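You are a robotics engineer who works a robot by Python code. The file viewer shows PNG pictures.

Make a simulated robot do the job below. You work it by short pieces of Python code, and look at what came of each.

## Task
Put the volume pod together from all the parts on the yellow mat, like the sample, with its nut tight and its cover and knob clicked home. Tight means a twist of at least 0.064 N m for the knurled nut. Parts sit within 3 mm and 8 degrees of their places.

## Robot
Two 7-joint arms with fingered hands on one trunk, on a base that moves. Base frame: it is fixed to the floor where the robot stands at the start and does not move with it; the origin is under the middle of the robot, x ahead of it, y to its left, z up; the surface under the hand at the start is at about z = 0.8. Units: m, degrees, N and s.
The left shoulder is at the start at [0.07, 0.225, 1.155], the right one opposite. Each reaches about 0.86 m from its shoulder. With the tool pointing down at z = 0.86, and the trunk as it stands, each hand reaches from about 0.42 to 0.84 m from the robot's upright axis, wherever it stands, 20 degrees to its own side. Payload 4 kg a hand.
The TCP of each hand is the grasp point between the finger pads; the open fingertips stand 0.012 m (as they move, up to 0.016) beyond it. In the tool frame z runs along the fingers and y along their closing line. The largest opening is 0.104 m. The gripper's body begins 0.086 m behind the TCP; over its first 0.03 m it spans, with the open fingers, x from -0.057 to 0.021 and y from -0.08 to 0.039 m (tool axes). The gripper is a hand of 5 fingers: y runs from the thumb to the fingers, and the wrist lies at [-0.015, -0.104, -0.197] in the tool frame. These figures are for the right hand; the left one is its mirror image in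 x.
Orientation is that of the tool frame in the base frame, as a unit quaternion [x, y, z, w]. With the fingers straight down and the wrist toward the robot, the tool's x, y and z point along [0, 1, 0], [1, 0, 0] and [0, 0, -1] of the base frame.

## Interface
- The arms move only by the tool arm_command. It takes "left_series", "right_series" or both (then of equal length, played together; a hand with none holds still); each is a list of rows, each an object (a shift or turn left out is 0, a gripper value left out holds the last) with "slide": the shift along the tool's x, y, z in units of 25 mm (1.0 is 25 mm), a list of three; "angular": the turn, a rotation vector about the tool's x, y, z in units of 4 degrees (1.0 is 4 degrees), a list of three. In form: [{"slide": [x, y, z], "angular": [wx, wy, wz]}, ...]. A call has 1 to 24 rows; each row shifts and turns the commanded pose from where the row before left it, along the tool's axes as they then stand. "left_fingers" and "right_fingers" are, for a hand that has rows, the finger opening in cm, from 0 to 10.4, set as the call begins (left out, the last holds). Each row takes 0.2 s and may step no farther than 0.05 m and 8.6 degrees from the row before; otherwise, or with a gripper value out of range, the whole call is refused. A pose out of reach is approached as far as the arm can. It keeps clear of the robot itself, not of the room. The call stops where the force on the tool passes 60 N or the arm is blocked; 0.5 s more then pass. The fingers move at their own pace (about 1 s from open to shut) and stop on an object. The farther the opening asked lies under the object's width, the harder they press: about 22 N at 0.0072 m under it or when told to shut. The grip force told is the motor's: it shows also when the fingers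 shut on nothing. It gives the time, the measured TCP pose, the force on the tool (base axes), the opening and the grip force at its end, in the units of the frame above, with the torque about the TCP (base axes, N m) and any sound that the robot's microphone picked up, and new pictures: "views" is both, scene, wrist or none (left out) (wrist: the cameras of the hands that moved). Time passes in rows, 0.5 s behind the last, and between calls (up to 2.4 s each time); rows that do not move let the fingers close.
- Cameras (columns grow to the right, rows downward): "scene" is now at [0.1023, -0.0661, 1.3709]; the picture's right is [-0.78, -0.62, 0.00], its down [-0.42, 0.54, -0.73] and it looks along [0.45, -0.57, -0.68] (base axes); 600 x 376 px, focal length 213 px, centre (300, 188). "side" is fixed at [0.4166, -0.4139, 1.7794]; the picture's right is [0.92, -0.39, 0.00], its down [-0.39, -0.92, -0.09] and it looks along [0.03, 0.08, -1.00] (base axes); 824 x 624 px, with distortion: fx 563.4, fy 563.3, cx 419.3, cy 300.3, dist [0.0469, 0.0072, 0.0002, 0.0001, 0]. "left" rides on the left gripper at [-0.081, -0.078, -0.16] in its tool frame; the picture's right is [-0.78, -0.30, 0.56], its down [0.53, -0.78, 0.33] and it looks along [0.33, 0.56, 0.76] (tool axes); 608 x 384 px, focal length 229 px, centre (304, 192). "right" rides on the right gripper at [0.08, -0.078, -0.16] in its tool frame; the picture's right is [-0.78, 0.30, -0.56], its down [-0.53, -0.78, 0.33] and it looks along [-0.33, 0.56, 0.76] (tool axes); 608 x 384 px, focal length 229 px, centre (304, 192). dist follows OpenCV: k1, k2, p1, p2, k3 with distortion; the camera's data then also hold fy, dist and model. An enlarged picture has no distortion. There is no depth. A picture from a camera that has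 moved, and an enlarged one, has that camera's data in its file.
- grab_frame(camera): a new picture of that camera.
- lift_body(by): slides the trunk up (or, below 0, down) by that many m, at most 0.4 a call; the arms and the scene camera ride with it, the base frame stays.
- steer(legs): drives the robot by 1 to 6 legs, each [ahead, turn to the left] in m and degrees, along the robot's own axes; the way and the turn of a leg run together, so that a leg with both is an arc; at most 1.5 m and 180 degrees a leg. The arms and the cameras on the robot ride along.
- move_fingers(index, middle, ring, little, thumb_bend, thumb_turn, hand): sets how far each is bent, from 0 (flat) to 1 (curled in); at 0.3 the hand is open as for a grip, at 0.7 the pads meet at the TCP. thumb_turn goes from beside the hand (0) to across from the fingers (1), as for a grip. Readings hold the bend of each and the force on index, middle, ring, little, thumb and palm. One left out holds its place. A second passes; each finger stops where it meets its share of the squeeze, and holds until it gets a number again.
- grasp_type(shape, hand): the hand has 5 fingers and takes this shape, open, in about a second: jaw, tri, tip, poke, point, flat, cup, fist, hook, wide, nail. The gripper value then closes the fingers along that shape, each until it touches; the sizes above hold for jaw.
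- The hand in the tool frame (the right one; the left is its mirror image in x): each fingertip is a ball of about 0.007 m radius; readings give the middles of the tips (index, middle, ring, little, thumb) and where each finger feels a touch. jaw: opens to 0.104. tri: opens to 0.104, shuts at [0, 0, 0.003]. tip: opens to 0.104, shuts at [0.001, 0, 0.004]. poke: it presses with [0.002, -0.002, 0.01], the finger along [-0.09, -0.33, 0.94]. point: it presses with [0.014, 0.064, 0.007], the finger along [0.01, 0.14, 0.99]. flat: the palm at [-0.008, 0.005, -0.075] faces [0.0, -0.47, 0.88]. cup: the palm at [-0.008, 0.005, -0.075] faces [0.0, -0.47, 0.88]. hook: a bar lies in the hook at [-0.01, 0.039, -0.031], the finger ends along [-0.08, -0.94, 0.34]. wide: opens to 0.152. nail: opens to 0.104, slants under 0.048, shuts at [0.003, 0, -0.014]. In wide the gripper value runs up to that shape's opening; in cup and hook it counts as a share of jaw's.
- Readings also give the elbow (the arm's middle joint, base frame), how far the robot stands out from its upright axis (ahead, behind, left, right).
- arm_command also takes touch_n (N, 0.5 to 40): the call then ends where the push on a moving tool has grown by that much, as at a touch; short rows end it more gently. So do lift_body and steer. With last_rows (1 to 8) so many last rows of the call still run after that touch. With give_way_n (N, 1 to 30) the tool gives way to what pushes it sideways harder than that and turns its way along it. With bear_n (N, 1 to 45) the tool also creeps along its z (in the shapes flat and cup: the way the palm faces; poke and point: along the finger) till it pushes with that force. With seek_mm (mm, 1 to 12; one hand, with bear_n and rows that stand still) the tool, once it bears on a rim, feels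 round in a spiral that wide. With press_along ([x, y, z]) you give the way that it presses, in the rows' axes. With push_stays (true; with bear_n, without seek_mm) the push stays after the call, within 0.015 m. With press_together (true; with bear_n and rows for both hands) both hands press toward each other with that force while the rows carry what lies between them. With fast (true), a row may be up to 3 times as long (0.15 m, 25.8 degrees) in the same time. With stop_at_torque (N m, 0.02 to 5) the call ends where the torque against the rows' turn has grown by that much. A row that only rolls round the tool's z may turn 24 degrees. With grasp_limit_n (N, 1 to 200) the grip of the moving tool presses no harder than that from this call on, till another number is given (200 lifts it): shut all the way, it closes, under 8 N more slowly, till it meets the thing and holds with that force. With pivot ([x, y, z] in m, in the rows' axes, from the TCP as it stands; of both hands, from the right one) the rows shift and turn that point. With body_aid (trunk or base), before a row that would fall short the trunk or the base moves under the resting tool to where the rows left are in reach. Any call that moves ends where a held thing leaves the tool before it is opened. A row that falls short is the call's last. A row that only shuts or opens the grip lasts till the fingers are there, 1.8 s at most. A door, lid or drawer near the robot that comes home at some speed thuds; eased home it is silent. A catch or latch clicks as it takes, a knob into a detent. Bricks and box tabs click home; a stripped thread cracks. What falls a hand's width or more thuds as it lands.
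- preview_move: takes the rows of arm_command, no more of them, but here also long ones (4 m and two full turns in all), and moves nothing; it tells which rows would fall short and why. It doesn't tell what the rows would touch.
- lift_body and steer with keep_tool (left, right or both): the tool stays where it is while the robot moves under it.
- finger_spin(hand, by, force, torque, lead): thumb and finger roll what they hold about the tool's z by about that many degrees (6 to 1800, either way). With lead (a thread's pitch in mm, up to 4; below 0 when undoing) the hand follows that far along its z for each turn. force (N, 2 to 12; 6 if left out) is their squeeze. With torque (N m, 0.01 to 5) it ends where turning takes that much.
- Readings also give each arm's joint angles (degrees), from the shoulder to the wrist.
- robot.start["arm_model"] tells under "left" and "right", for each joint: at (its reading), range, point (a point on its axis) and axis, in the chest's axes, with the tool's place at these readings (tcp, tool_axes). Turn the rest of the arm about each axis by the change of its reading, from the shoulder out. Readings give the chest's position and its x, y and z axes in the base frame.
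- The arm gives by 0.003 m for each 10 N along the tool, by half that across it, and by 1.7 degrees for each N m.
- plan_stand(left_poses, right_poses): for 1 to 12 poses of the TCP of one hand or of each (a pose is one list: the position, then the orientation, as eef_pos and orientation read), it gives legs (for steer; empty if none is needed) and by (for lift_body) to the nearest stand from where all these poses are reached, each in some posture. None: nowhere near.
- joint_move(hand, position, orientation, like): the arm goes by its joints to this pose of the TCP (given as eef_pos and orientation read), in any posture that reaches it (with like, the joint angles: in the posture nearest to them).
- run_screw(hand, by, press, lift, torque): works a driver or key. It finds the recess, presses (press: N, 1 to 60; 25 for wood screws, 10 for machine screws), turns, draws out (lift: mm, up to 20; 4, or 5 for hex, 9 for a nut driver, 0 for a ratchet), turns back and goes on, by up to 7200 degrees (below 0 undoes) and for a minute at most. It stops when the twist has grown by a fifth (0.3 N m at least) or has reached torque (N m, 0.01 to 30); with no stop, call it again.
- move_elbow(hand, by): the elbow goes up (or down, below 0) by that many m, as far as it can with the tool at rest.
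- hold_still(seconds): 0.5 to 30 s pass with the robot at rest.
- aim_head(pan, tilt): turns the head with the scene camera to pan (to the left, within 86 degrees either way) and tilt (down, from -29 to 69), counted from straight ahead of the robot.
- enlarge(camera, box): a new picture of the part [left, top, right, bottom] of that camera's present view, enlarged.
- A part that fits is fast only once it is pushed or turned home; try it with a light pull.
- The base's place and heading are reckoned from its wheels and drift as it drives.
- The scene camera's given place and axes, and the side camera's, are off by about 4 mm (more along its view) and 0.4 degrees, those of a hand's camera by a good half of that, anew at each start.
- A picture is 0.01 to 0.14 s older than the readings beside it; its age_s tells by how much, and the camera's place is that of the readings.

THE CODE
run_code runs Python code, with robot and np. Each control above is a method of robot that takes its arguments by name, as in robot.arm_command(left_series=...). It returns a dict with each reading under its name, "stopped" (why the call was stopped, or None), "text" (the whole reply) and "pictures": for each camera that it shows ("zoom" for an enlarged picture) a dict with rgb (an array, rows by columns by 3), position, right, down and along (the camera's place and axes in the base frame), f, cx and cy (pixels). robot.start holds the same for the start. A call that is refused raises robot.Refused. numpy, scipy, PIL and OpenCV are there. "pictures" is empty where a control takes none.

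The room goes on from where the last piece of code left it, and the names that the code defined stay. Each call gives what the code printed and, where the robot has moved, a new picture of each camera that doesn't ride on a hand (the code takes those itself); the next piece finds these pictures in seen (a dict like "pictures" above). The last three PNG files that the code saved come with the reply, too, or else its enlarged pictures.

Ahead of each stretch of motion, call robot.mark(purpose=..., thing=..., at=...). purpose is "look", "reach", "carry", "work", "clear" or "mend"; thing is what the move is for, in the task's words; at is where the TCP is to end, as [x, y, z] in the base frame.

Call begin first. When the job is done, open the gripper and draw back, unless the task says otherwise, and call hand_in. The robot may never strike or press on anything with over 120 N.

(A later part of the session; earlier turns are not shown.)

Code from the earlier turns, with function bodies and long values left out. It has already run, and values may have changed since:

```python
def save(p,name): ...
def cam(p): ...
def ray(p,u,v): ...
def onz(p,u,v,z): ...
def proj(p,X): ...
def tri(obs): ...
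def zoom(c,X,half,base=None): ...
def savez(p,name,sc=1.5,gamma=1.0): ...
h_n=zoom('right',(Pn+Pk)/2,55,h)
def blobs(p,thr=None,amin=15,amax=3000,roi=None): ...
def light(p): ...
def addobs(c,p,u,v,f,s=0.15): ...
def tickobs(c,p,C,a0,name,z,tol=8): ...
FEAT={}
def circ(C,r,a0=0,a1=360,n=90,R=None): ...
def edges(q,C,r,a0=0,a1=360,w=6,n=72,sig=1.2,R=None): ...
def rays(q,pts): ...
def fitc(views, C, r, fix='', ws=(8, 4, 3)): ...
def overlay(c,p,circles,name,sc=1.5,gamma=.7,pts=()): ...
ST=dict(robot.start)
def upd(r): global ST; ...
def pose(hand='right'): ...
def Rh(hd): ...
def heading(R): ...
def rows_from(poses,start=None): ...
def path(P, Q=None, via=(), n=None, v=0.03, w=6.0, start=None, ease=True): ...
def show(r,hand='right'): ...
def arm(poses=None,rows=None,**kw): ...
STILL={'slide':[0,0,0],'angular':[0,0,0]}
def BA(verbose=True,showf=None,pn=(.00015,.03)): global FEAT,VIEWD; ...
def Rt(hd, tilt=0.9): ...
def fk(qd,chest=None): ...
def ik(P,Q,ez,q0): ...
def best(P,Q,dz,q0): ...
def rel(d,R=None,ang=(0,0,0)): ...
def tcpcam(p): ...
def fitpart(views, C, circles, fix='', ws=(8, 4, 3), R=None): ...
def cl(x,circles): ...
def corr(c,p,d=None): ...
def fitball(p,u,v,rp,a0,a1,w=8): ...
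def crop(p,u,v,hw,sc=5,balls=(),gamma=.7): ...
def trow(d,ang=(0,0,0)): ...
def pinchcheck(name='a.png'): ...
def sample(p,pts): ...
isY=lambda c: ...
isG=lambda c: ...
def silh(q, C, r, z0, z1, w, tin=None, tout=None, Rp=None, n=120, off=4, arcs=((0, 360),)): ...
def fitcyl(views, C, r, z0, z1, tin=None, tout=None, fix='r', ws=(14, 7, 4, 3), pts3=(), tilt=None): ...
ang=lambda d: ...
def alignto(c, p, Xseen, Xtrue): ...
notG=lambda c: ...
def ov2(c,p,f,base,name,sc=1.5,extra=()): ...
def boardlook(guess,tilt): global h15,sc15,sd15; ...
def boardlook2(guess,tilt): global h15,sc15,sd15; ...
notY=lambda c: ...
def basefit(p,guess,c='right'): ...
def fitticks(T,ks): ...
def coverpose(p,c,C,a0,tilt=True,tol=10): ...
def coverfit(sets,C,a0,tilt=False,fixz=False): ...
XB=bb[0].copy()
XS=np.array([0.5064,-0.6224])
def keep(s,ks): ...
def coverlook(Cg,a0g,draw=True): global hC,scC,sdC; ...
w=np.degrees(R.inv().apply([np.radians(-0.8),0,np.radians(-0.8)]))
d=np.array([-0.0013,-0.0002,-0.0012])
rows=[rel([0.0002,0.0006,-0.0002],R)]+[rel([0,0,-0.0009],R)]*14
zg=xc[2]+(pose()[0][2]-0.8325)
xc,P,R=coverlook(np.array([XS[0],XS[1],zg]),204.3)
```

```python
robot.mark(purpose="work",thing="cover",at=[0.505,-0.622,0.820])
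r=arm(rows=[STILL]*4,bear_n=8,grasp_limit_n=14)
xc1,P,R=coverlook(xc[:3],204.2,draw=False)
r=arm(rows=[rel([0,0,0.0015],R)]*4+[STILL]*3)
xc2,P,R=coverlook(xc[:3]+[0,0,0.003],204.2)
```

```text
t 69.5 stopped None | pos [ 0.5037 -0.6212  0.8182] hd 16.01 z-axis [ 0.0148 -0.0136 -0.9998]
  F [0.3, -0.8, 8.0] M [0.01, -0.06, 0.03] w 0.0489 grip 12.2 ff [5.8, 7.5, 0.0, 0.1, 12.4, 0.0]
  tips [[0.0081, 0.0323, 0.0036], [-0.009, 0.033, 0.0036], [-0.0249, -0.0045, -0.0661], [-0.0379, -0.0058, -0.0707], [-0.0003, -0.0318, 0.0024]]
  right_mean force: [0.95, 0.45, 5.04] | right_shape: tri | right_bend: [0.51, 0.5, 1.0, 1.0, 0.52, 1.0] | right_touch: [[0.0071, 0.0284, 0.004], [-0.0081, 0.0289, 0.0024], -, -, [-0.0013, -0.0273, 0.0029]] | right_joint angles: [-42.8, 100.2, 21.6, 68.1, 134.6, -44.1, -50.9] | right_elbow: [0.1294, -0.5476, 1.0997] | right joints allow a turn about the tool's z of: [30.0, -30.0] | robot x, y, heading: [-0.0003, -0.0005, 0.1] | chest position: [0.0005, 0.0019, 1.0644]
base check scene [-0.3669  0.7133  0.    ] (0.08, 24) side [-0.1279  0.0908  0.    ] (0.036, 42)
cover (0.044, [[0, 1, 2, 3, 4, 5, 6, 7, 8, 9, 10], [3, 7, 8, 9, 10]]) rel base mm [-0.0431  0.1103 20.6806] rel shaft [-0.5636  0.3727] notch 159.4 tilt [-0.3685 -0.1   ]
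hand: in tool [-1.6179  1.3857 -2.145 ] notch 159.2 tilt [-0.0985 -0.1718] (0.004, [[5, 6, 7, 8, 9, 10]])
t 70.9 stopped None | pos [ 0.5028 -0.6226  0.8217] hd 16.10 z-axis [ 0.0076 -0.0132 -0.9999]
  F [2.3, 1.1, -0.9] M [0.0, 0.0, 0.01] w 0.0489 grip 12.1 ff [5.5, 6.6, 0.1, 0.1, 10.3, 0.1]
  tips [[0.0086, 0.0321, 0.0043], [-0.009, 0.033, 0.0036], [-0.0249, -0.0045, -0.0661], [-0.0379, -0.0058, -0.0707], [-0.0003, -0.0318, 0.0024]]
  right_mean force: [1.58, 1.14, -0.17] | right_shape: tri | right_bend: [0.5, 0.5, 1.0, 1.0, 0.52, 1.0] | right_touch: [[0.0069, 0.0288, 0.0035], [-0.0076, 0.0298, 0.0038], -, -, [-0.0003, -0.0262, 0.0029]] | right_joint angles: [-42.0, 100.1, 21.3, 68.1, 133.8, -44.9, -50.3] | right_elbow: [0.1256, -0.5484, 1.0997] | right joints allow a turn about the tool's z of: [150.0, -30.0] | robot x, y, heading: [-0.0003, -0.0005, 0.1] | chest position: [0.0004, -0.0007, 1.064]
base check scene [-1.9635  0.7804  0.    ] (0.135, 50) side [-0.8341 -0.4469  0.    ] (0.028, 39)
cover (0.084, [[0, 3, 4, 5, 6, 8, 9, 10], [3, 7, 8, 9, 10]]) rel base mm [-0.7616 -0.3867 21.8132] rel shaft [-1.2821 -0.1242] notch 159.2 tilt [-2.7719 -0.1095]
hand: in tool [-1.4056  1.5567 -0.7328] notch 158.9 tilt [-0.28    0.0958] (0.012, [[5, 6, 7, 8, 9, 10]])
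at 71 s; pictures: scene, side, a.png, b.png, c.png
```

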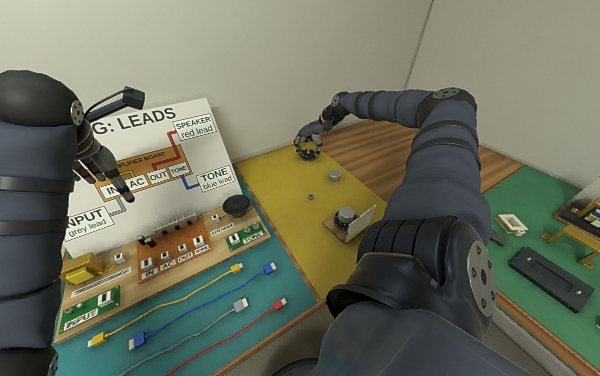

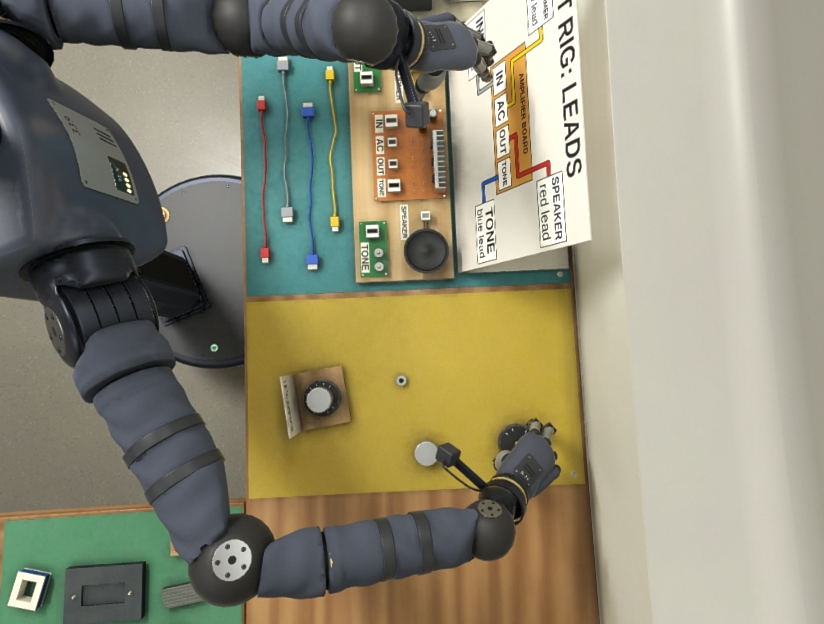

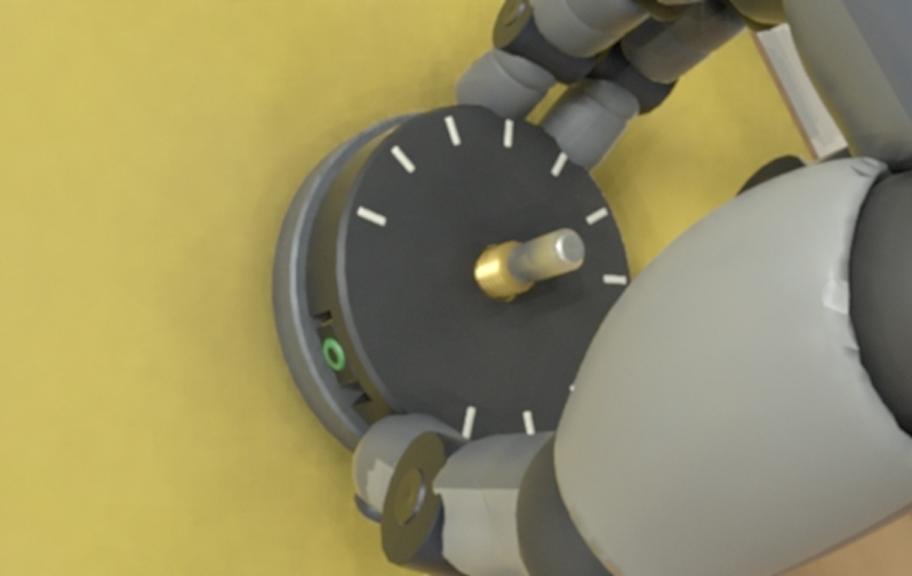

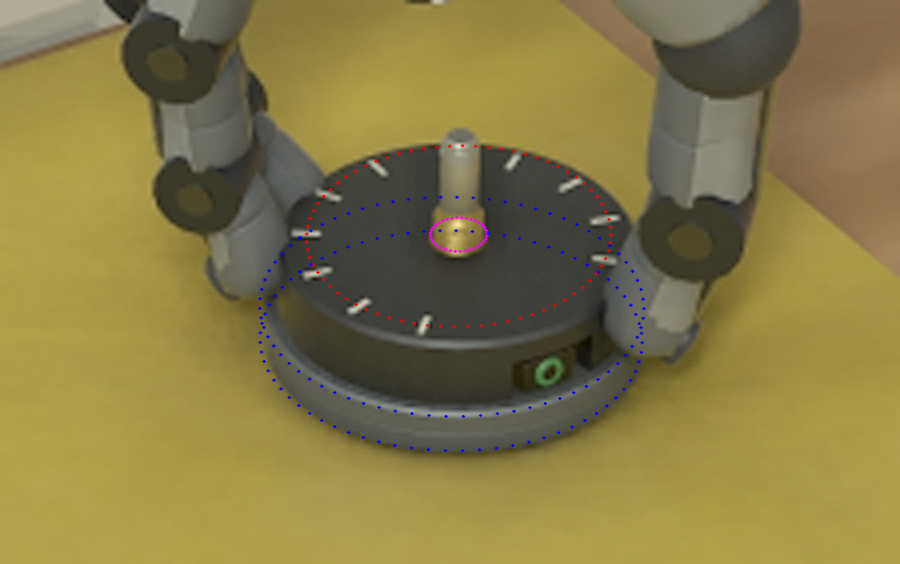

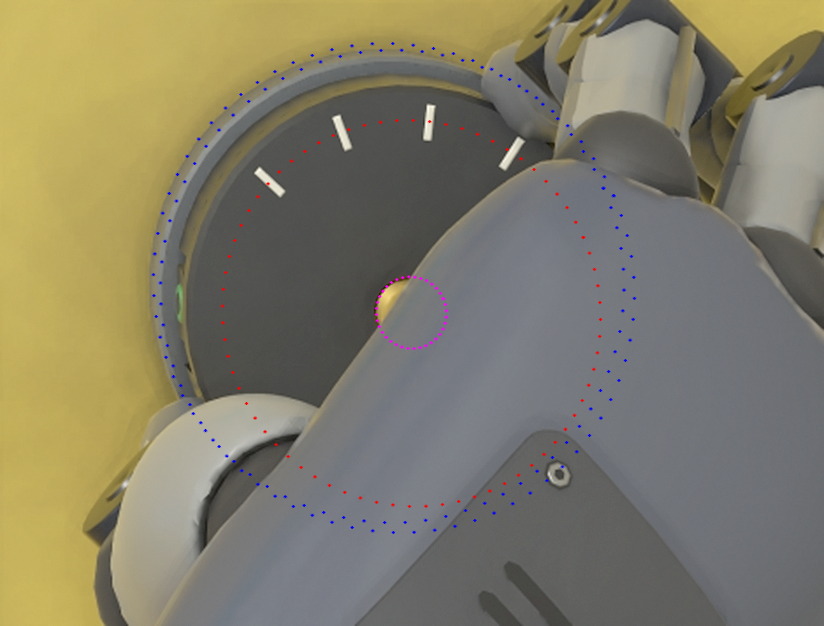

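```python
hA=hC
r=arm(rows=[rel([0,0,0.0015],R)]*2+[STILL]*4)
xc2,P,R=coverlook(xc[:3]+[-0.001,-0.0005,0.004],204.2)
```

```text
t 72.2 stopped None | pos [ 0.5017 -0.6228  0.8224] hd 16.10 z-axis [ 0.0076 -0.0132 -0.9999]
  F [0.5, -0.1, -3.2] M [-0.01, 0.01, -0.02] w 0.0488 grip 12.0 ff [4.8, 6.0, 0.0, 0.0, 10.4, 0.0]
  tips [[0.0086, 0.0321, 0.0043], [-0.0077, 0.0333, 0.0038], [-0.0249, -0.0045, -0.0661], [-0.0379, -0.0058, -0.0707], [0.0009, -0.032, 0.003]]
  right_mean force: [-0.12, -0.31, -2.77] | right_shape: tri | right_bend: [0.51, 0.5, 1.0, 1.0, 0.52, 1.0] | right_touch: [[0.0064, 0.0286, 0.0043], [-0.0079, 0.0291, 0.0032], -, -, [0.0006, -0.0269, 0.0025]] | right_joint angles: [-41.3, 99.9, 21.2, 68.2, 133.2, -45.3, -50.0] | right_elbow: [0.1285, -0.549, 1.1023] | right joints allow a turn about the tool's z of: [150.0, -30.0] | robot x, y, heading: [-0.0003, -0.0005, 0.1] | chest position: [0.0004, -0.0011, 1.064]
base check scene [-1.8758 -0.7529  0.    ] (0.176, 40) side [-1.6295 -1.1795  0.    ] (0.039, 41)
cover (0.134, [[0, 3, 4, 5, 6, 7, 8, 9, 10], [3, 7, 8, 9, 10]]) rel base mm [-1.5526 -1.0845 23.2124] rel shaft [-2.0731 -0.822 ] notch 159.5 tilt [-2.8544  0.2551]
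hand: in tool [-1.3507  1.3683 -0.2849] notch 159.2 tilt [0.8384 0.1508] (0.016, [[5, 6, 7, 8, 9, 10]])
at 72 s; pictures: scene, side, a.png, b.png, c.png
```

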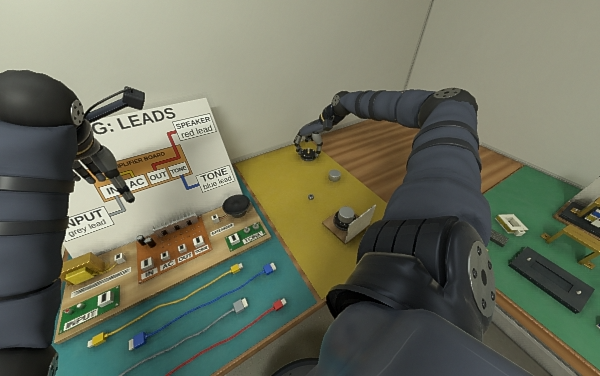

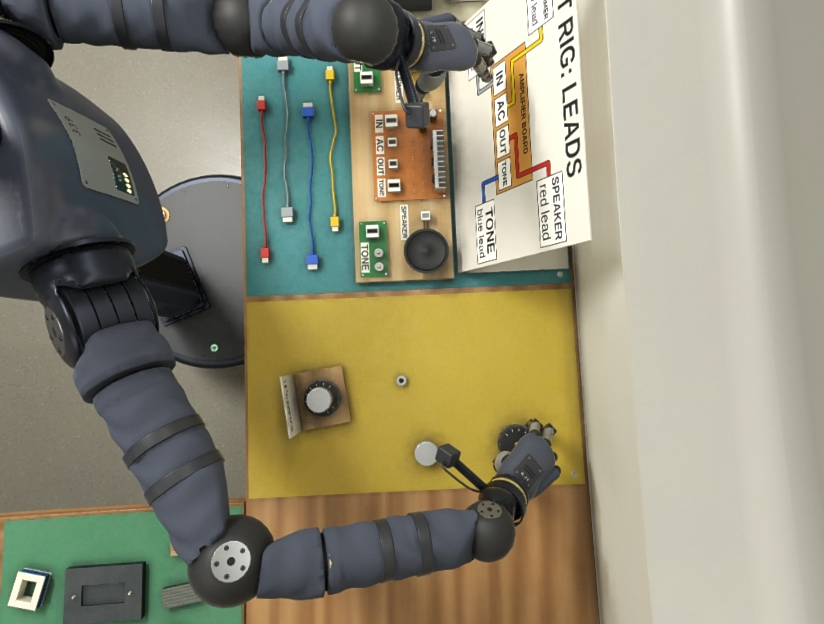

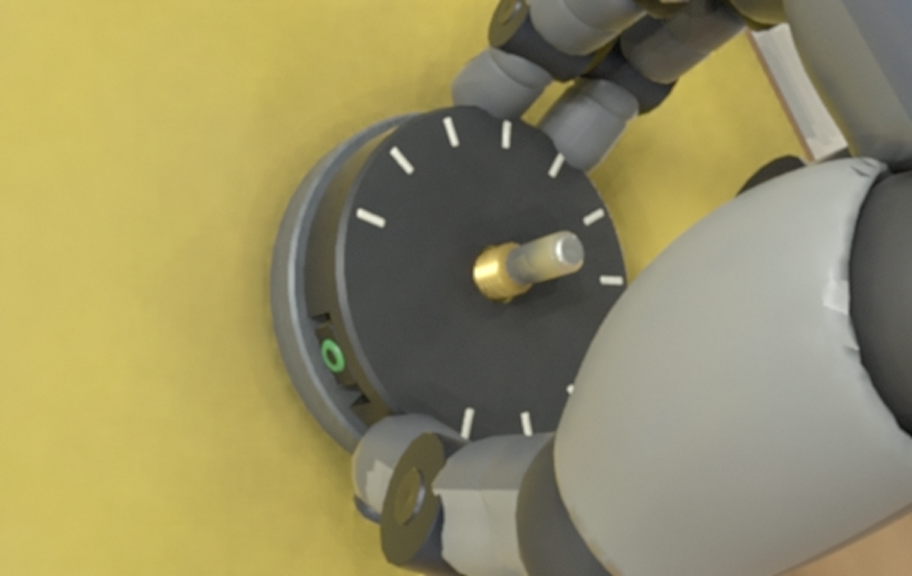

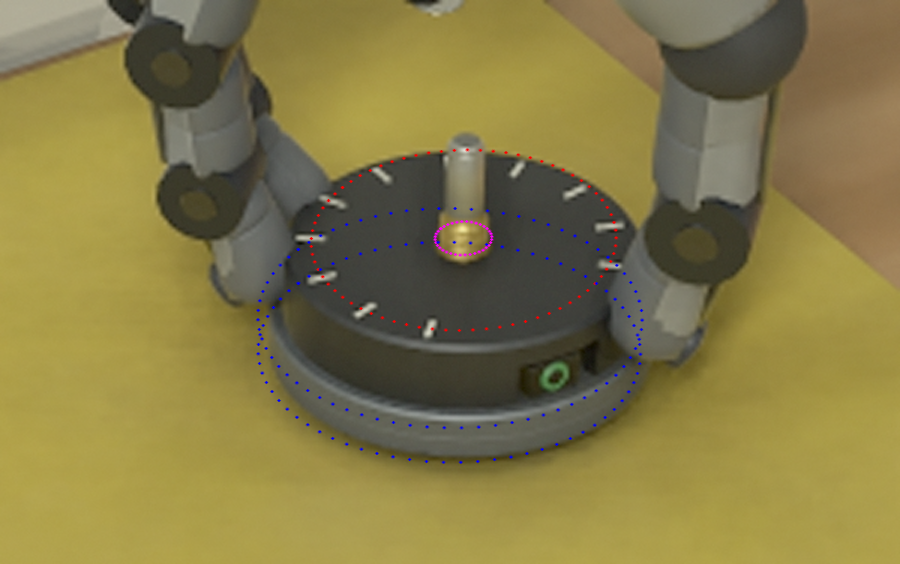

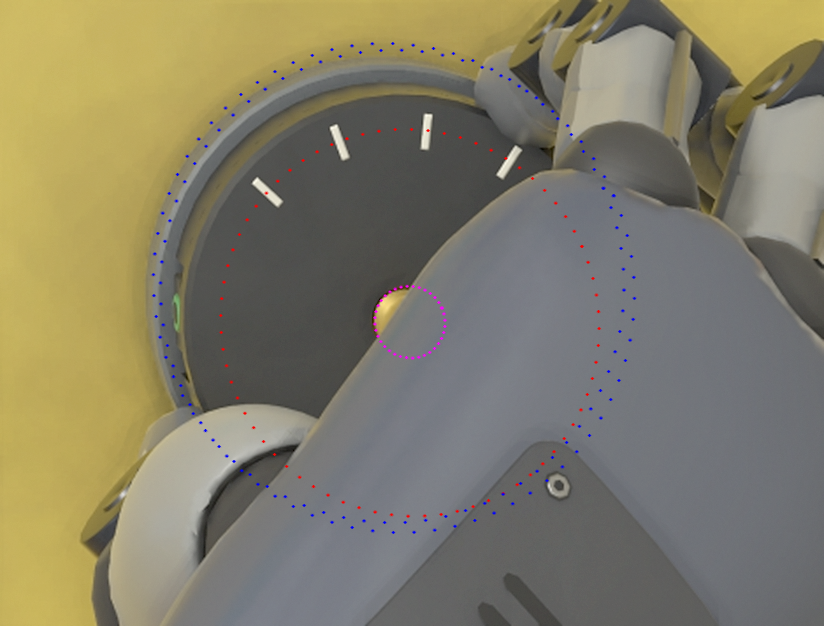

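```python
XN=FEAT['nut'].copy()
n_sd=zoom('side',XN,14);n_sc=zoom('scene',XN,10)
nh=fitc([('side',n_sd,0,360),('right',h_n,0,360)],XN,0.0037,ws=(8,4,3));print('nut hole',nh)
no=fitcyl([('side',n_sd),('scene',n_sc),('right',h_n)],nh[0][:3],0.0078,-0.0075,-0.0003,notY,isY,fix='xyz',ws=(8,4,3));print('nut outer',no)
overlay('side',n_sd,[nh[0],no[0][:4]],'b.png',1);overlay('scene',n_sc,[nh[0],no[0][:4],[*no[0][:2],no[0][2]-0.008,no[0][3]]],'c.png')
r=arm(rows=[rel([0,0,-0.001],R)]*5,touch_n=3.5)
robot.mark(purpose="clear",thing="cover",at=[0.503,-0.622,0.87])
r=arm(rows=[STILL],right_fingers=7.2)
robot.mark(purpose="reach",thing="knurled nut",at=[float(XN[0]),float(XN[1]),0.803])
P,R=pose()
ps=path([XN[0],XN[1],0.845],Rh(5),via=[[P[0],P[1],0.885],[P[0],P[1],0.90],[XN[0]+0.02,XN[1]-0.02,0.89]],n=12,start=(P,R))
rows=rows_from(ps,start=(P,R));print(robot.preview_move(right_series=rows)['text'])
r=arm(rows=rows)
r=upd(robot.grasp_type(shape="nail",hand="right"));show(r)
h20=robot.grab_frame(camera='right')['pictures']['right'];savez(h20,'a.png')
```

```text
nut hole (array([ 0.3673, -0.4519,  0.8086,  0.0043]), 0.075, 144)
nut outer (array([ 0.3673, -0.4519,  0.8086,  0.0085,  0.    ,  0.    ]), 0.12, 188)
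t 73.4 stopped None | pos [ 0.5021 -0.6215  0.8193] hd 16.01 z-axis [ 0.0104 -0.0128 -0.9999]
  F [0.2, -1.3, 2.3] M [0.0, -0.02, -0.03] w 0.0487 grip 11.9 ff [4.4, 6.3, 0.0, 0.0, 10.6, 0.0]
  tips [[0.0086, 0.0321, 0.0043], [-0.0077, 0.0333, 0.0038], [-0.0249, -0.0045, -0.0661], [-0.0379, -0.0058, -0.0707], [0.0004, -0.0318, 0.0036]]
  right_shape: tri | right_bend: [0.51, 0.5, 1.0, 1.0, 0.52, 1.0] | right_touch: [[0.0072, 0.0269, 0.0041], [-0.0077, 0.028, 0.0039], -, -, [-0.0001, -0.0266, 0.0026]] | right_joint angles: [-42.0, 99.9, 21.3, 68.2, 133.7, -44.7, -50.3] | right_elbow: [0.1282, -0.5486, 1.1004] | right joints allow a turn about the tool's z of: [150.0, -30.0] | robot x, y, heading: [-0.0003, -0.0005, 0.1] | chest position: [0.0, -0.0007, 1.0641]
t 74.9 stopped None | pos [ 0.5009 -0.6218  0.8183] hd 16.10 z-axis [ 0.0104 -0.0128 -0.9999]
  F [-0.1, -1.0, -0.5] M [0.02, 0.03, 0.0] w 0.0718 grip 0.2 ff [0.0, 0.0, 0.1, 0.0, 0.0, 0.0]
  tips [[0.0097, 0.0439, 0.004], [-0.0075, 0.0429, 0.0046], [-0.0252, -0.007, -0.0561], [-0.0366, -0.0085, -0.0643], [0.0002, -0.0445, 0.0033]]
  right_mean force: [0.48, -0.13, 1.04] | right_shape: tri | right_bend: [0.42, 0.42, 0.95, 0.98, 0.43, 0.99] | right_joint angles: [-42.1, 99.9, 21.3, 68.3, 133.7, -44.6, -50.4] | right_elbow: [0.1282, -0.5486, 1.1004] | right joints allow a turn about the tool's z of: [150.0, -30.0] | robot x, y, heading: [-0.0003, -0.0005, 0.1] | chest position: [0.0002, -0.0007, 1.064]
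every row is in reach
right fingertips at the last pose, as now bent (base frame): [[0.412, -0.439, 0.841], [0.413, -0.456, 0.841], [0.365, -0.477, 0.901], [0.365, -0.489, 0.909], [0.326, -0.455, 0.842]]
t 77.8 stopped None | pos [ 0.3714 -0.4495  0.8428] hd 4.62 z-axis [ 0.0058 -0.0026 -1.    ]
  F [-0.5, -0.6, -0.5] M [0.0, 0.02, -0.03] w 0.0718 grip 0.0 ff [0.1, 0.1, 0.1, 0.0, 0.0, 0.0]
  tips [[0.0097, 0.0439, 0.004], [-0.0075, 0.0429, 0.0046], [-0.0252, -0.007, -0.0561], [-0.0365, -0.0092, -0.0615], [0.0002, -0.0445, 0.0033]]
  right_shape: tri | right_bend: [0.42, 0.42, 0.95, 0.96, 0.43, 0.99] | right_joint angles: [-27.7, 52.8, 48.0, 127.8, 67.6, -82.6, 3.6] | right_elbow: [-0.0059, -0.4961, 0.8932] | right joints allow a turn about the tool's z of: [80.0, -190.0] | robot x, y, heading: [-0.0003, -0.0005, 0.1] | chest position: [0.0001, -0.0006, 1.0641]
t 78.7 stopped None | pos [ 0.3714 -0.4497  0.8426] hd 4.78 z-axis [ 0.0044 -0.0041 -1.    ]
  F [0.6, -1.0, -1.4] M [0.05, -0.01, 0.05] w 0.0976 grip 0.1 ff [0.0, 0.0, 0.0, 0.0, 0.1, 0.1]
  tips [[0.0012, 0.0581, 0.0021], [-0.0089, -0.0033, -0.0421], [-0.0252, -0.007, -0.0561], [-0.0365, -0.0092, -0.0615], [-0.0005, -0.0593, 0.0015]]
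  right_shape: nail | right_bend: [0.31, 0.9, 0.95, 0.96, 0.3, 0.97] | right_joint angles: [-27.7, 52.8, 48.0, 127.8, 67.6, -82.6, 3.5] | right_elbow: [-0.0047, -0.4979, 0.8912] | robot x, y, heading: [-0.0003, -0.0005, 0.1] | chest position: [0.0001, -0.0007, 1.0641]
at 79 s; pictures: scene, side, b.png, c.png, a.png
```

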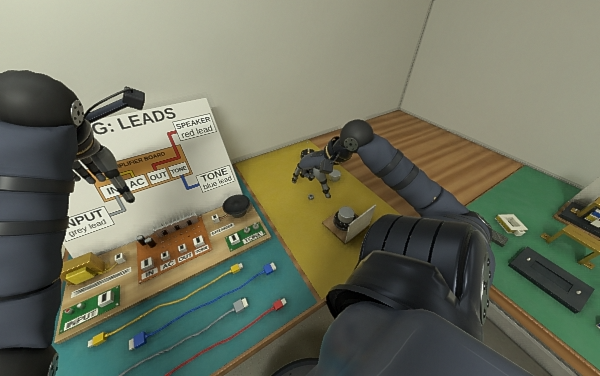

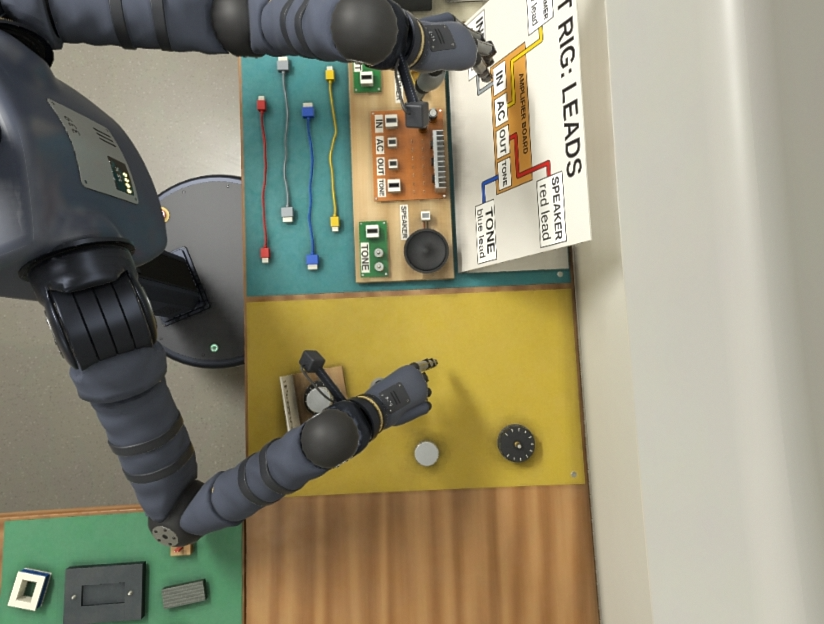

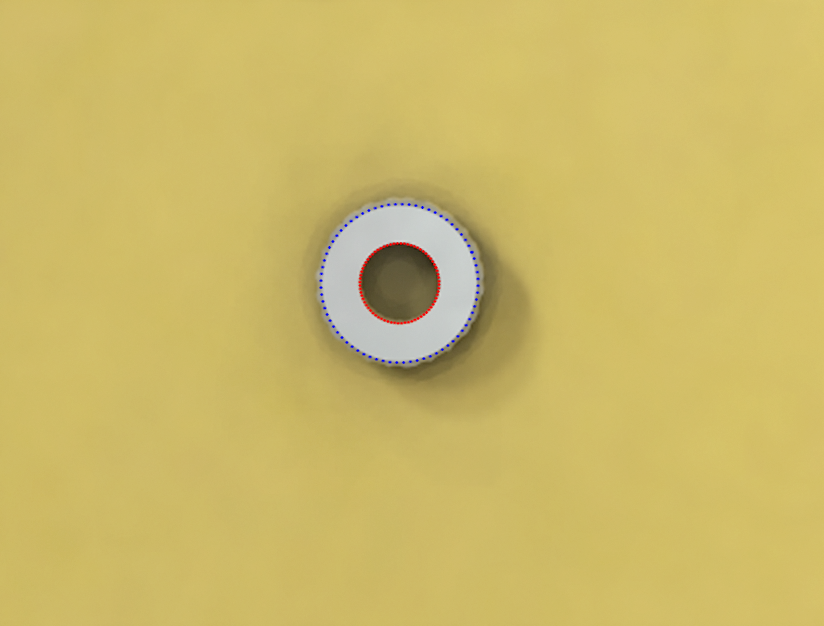

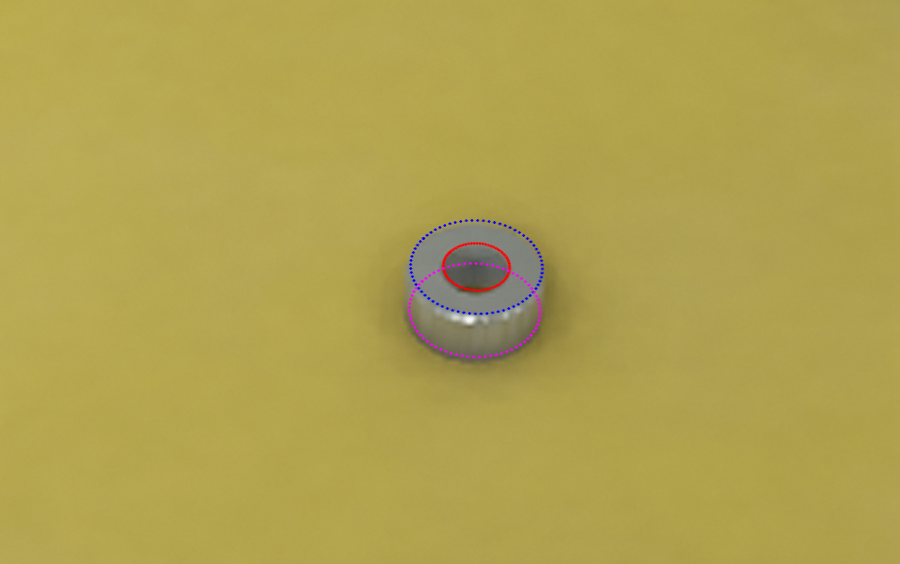

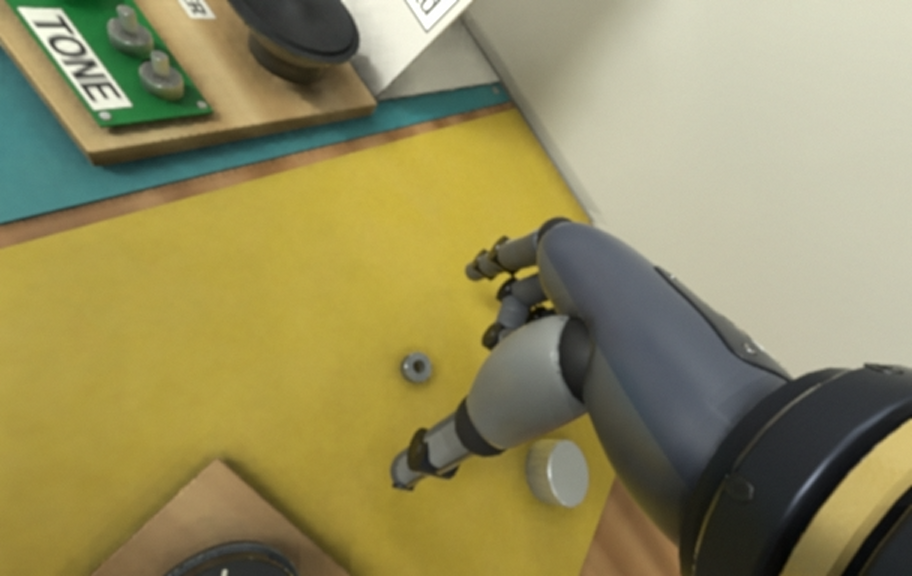

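```python
r=upd(robot.move_elbow(hand='right',by=0.12));show(r)
def nutlook(guess_tool,half=45,name='a.png'):
    hp=robot.grab_frame(camera='right')['pictures']['right'];P,R=tcpcam(hp);G=P+R.apply(guess_tool);hz=zoom('right',G,half,hp);return hz,P,R,G
hz,P,R,G=nutlook([0,0,0.034])
G=np.array([XN[0],XN[1],0.8086])
f=fitcyl([('right',hz)],G,0.009,-0.0078,-0.0005,notY,isY,fix='rz',ws=(40,20,8,4));print(f)
fh=fitc([('right',hz,0,360)],f[0][:3],0.0043,fix='rz',ws=(6,4,3));print(fh,'in tool',R.inv().apply(fh[0][:3]-P)*1000,P)
overlay('right',hz,[fh[0],[*fh[0][:3],0.0085],[*fh[0][:2],fh[0][2]-0.008,0.009]],'a.png')
sdP=zoom('side',XB+[0,0,.02],26)
cp=coverfit([coverpose(sdP,'side',XB+[-0.002,-0.001,0.0205],204.3)],XB+[-0.002,-0.001,0.0205],204.3,fixz=True);print(cp);savez(sdP,'b.png',1,.7)
```

```text
t 82.8 stopped None | pos [ 0.3718 -0.4497  0.8426] hd 4.78 z-axis [ 0.0029 -0.0027 -1.    ]
  F [-0.3, 1.4, 0.0] M [0.01, 0.01, 0.03] w 0.0976 grip 0.0 ff [0.0, 0.1, 0.0, 0.0, 0.0, 0.1]
  tips [[0.0012, 0.0581, 0.0021], [-0.0085, -0.0039, -0.0472], [-0.0252, -0.007, -0.0561], [-0.0365, -0.0092, -0.0615], [-0.0005, -0.0593, 0.0015]]
  right_shape: nail | right_bend: [0.31, 0.93, 0.95, 0.96, 0.3, 0.97] | right_joint angles: [-64.7, 65.3, 67.3, 127.7, 75.1, -60.1, 11.4] | right_elbow: [-0.0356, -0.5318, 1.0064] | robot x, y, heading: [-0.0003, -0.0005, 0.1] | chest position: [0.001, 0.0003, 1.0644]
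(array([ 0.3663, -0.4495,  0.8086,  0.009 ,  0.    ,  0.    ]), 0.069, 98)
(array([ 0.3664, -0.4496,  0.8086,  0.0043]), 0.034, 72) in tool [-0.3558 -3.1986 33.2444] [ 0.3695 -0.4489  0.8419]
(array([  0.5043,  -0.6234,   0.8213, 204.2602,   0.    ,   0.    ]), 0.016, [[0, 1, 2, 3, 4, 5, 6, 7, 8, 9, 10]])
at 85 s; pictures: scene, side, a.png, b.png
```

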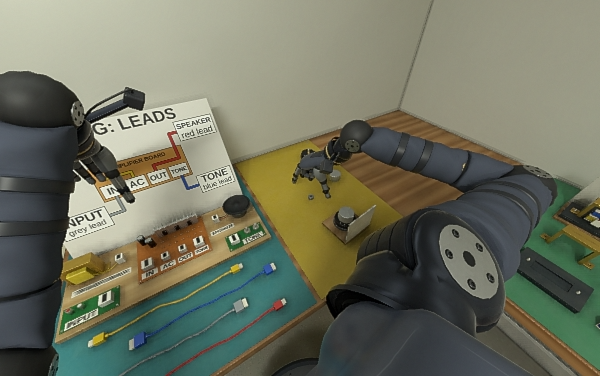

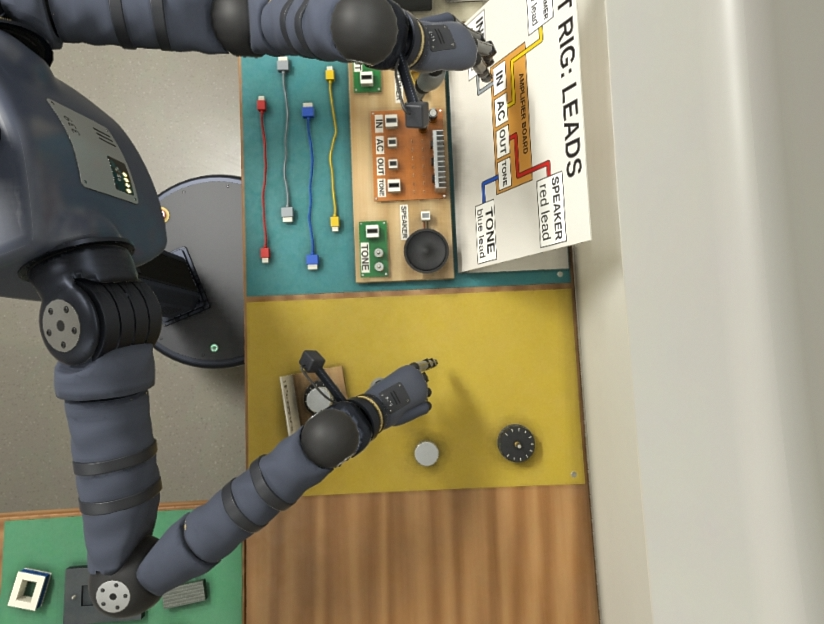

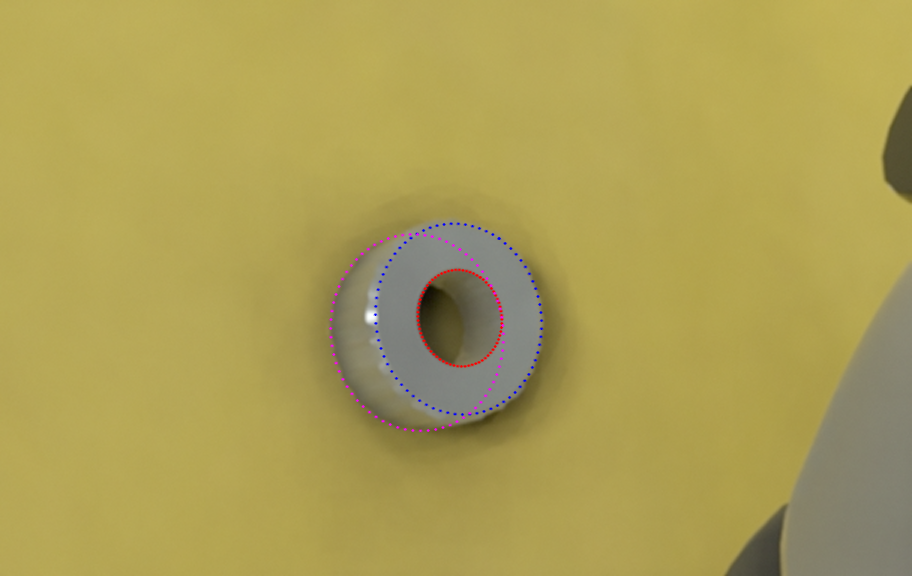

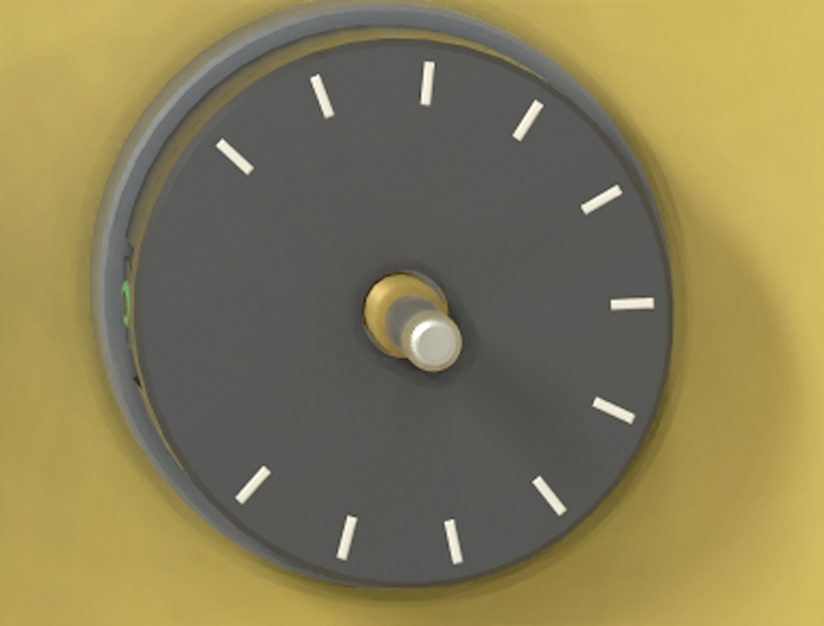

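```python
nt=R.inv().apply(fh[0][:3]-P);d=nt-np.array([0.002,-0.001,0.008])
rows=[trow(d*s) for s in (0.2,0.3,0.3,0.2)]
print(robot.preview_move(right_series=rows+[trow([0,0,0.022])])['text'])
r=arm(rows=rows+[STILL],right_fingers=2.8)
hz,P,R,G=nutlook([0.002,-0.001,0.0],half=60)
G=P+R.apply([0.002,-0.001,0.008])
f=fitcyl([('right',hz)],G,0.009,-0.0078,-0.0005,notY,isY,fix='r',ws=(20,8,4));print(f,'in tool',R.inv().apply(f[0][:3]-P)*1000,P)
T=R.apply(np.array(r['right_fingertips']))+P
overlay('right',hz,[[*f[0][:3],0.0043],[*f[0][:3],0.0085],[*f[0][:2],f[0][2]-0.008,0.009]],'a.png',pts=[T[0],T[4]])
sN=zoom('scene',XN+[0,0,.012],18);savez(sN,'b.png',1.5,.7)
```

```text
every row is in reach
right fingertips at the last pose, as now bent (base frame): [[0.425, -0.448, 0.796], [0.364, -0.463, 0.845], [0.363, -0.479, 0.854], [0.361, -0.49, 0.859], [0.309, -0.459, 0.796]]
t 88.5 stopped None | pos [ 0.3667 -0.4536  0.819 ] hd 4.78 z-axis [ 0.0016 -0.0042 -1.    ]
  F [-0.5, 0.6, -0.3] M [-0.01, -0.03, 0.02] w 0.0337 grip 0.0 ff [0.1, 0.0, 0.0, 0.1, 0.0, 0.0]
  tips [[0.0024, 0.0211, -0.0146], [-0.0085, -0.0039, -0.0472], [-0.0252, -0.007, -0.0561], [-0.0357, -0.0095, -0.0618], [0.002, -0.0274, -0.0147]]
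  right_shape: nail | right_bend: [0.71, 0.93, 0.95, 0.96, 0.44, 1.0] | right_joint angles: [-59.2, 62.6, 59.9, 127.4, 71.9, -59.8, 9.5] | right_elbow: [-0.0405, -0.524, 0.9855] | right joints allow a turn about the tool's z of: [140.0, -190.0] | robot x, y, heading: [-0.0003, -0.0005, 0.1] | chest position: [-0.0002, -0.0011, 1.0645]
(array([ 0.3677, -0.4513,  0.8077,  0.009 ,  0.    ,  0.    ]), 0.05, 107) in tool [ 1.4512  1.4641 10.281 ] [ 0.3663 -0.4528  0.818 ]
at 88 s; pictures: scene, side, a.png, b.png
```

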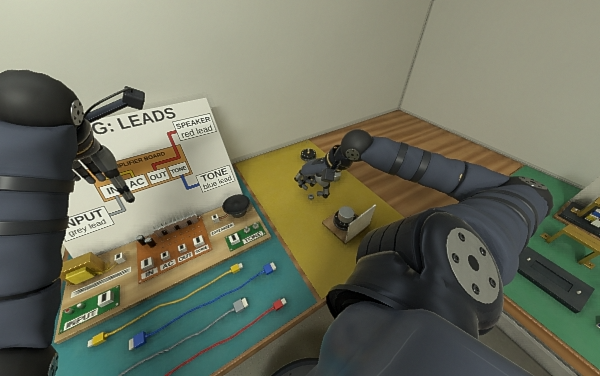

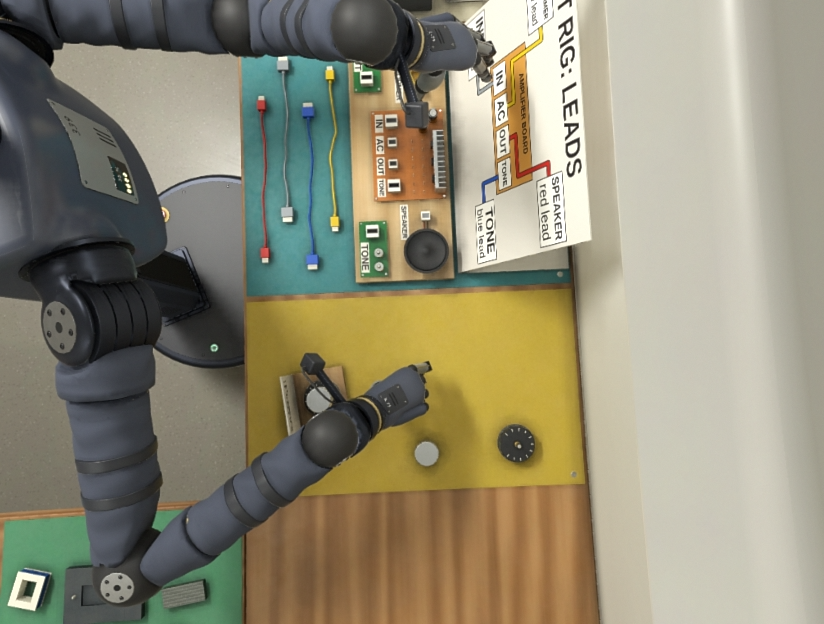

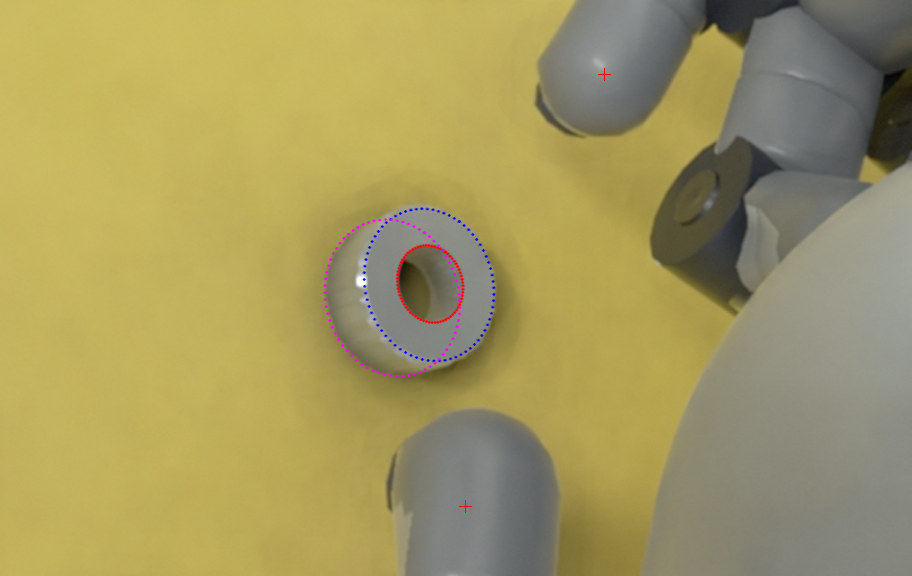

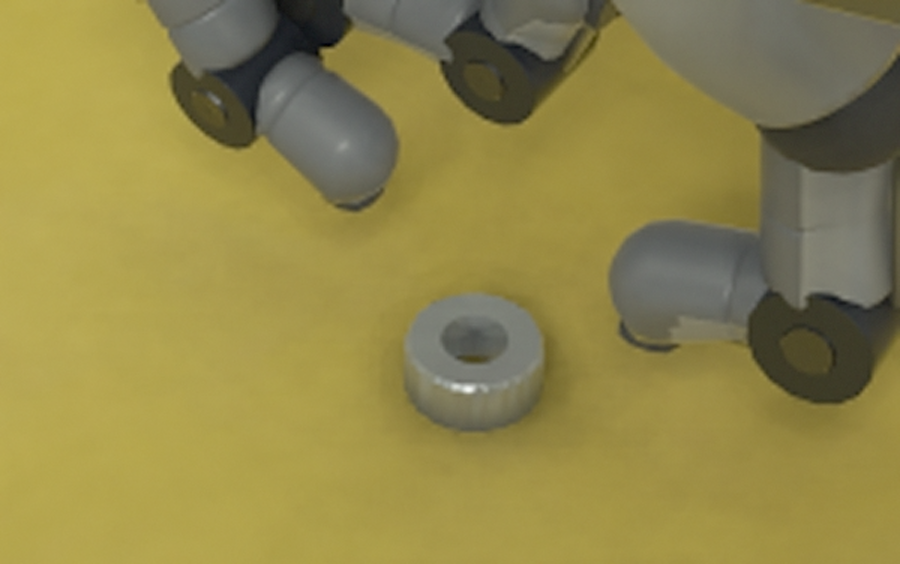

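```python
nt=R.inv().apply(f[0][:3]-P);d=nt-np.array([0.0023,-0.002,-0.0115])
r=arm(rows=[trow([d[0]*.5,d[1]*.5,d[2]*.2]),trow([d[0]*.5,d[1]*.5,d[2]*.3]),trow([0,0,d[2]*.25]),trow([0,0,d[2]*.15]),trow([0,0,d[2]*.1])],touch_n=3)
def nutfit(gt,name='a.png',zfix=False):
    hz,P,R,G=nutlook(gt,half=50)
    f=fitcyl([('right',hz)],G,0.009,-0.0078,-0.0005,notY,isY,fix='rz' if zfix else 'r',ws=(16,8,4))
    x,e,n=fitpart([('right',hz,[(0,0,360),(1,-140,-20)])],f[0][:3],[(0.0043,0),(0.0088,-0.0002)],fix='z' if zfix else '',ws=(5,3))
    print('silh',R.inv().apply(f[0][:3]-P)*1000,f[1:],'hole',R.inv().apply(x-P)*1000,e)
    T=R.apply(np.array(ST['right_fingertips']))+P
    overlay('right',hz,[[*x,0.0043],[*x,0.0085],[*x[:2],x[2]-0.008,0.009]],name,pts=[T[0],T[4]])
    return R.inv().apply(f[0][:3]-P),P,R,hz
nt,P,R,hz=nutfit([0.0023,-0.002,-0.0115])
sN=zoom('scene',XN+[0,0,.004],14);savez(sN,'b.png',1.5,.7)
```

```text
t 90.0 stopped None | pos [ 0.372  -0.4545  0.7982] hd 4.78 z-axis [ 0.0044 -0.0041 -1.    ]
  F [0.3, -0.5, 0.5] M [0.0, 0.0, -0.03] w 0.0269 grip 0.2 ff [0.0, 0.1, 0.0, 0.0, 0.0, 0.1]
  tips [[0.0024, 0.0211, -0.0146], [-0.0085, -0.0039, -0.0472], [-0.025, -0.0071, -0.0546], [-0.0359, -0.0077, -0.0614], [0.0021, -0.0223, -0.0158]]
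  right_shape: nail | right_bend: [0.71, 0.93, 0.95, 0.96, 0.5, 1.0] | right_joint angles: [-48.0, 59.3, 49.6, 125.7, 67.7, -62.5, 6.8] | right_elbow: [-0.0377, -0.5182, 0.949] | right joints allow a turn about the tool's z of: [70.0, -190.0] | robot x, y, heading: [-0.0003, -0.0005, 0.1] | chest position: [0.0001, -0.0012, 1.0642]
silh [  3.3507  -4.1007 -11.3222] (0.068, 94) hole [  3.7514  -4.5023 -12.2051] 0.035
at 90 s; pictures: scene, side, a.png, b.png
```

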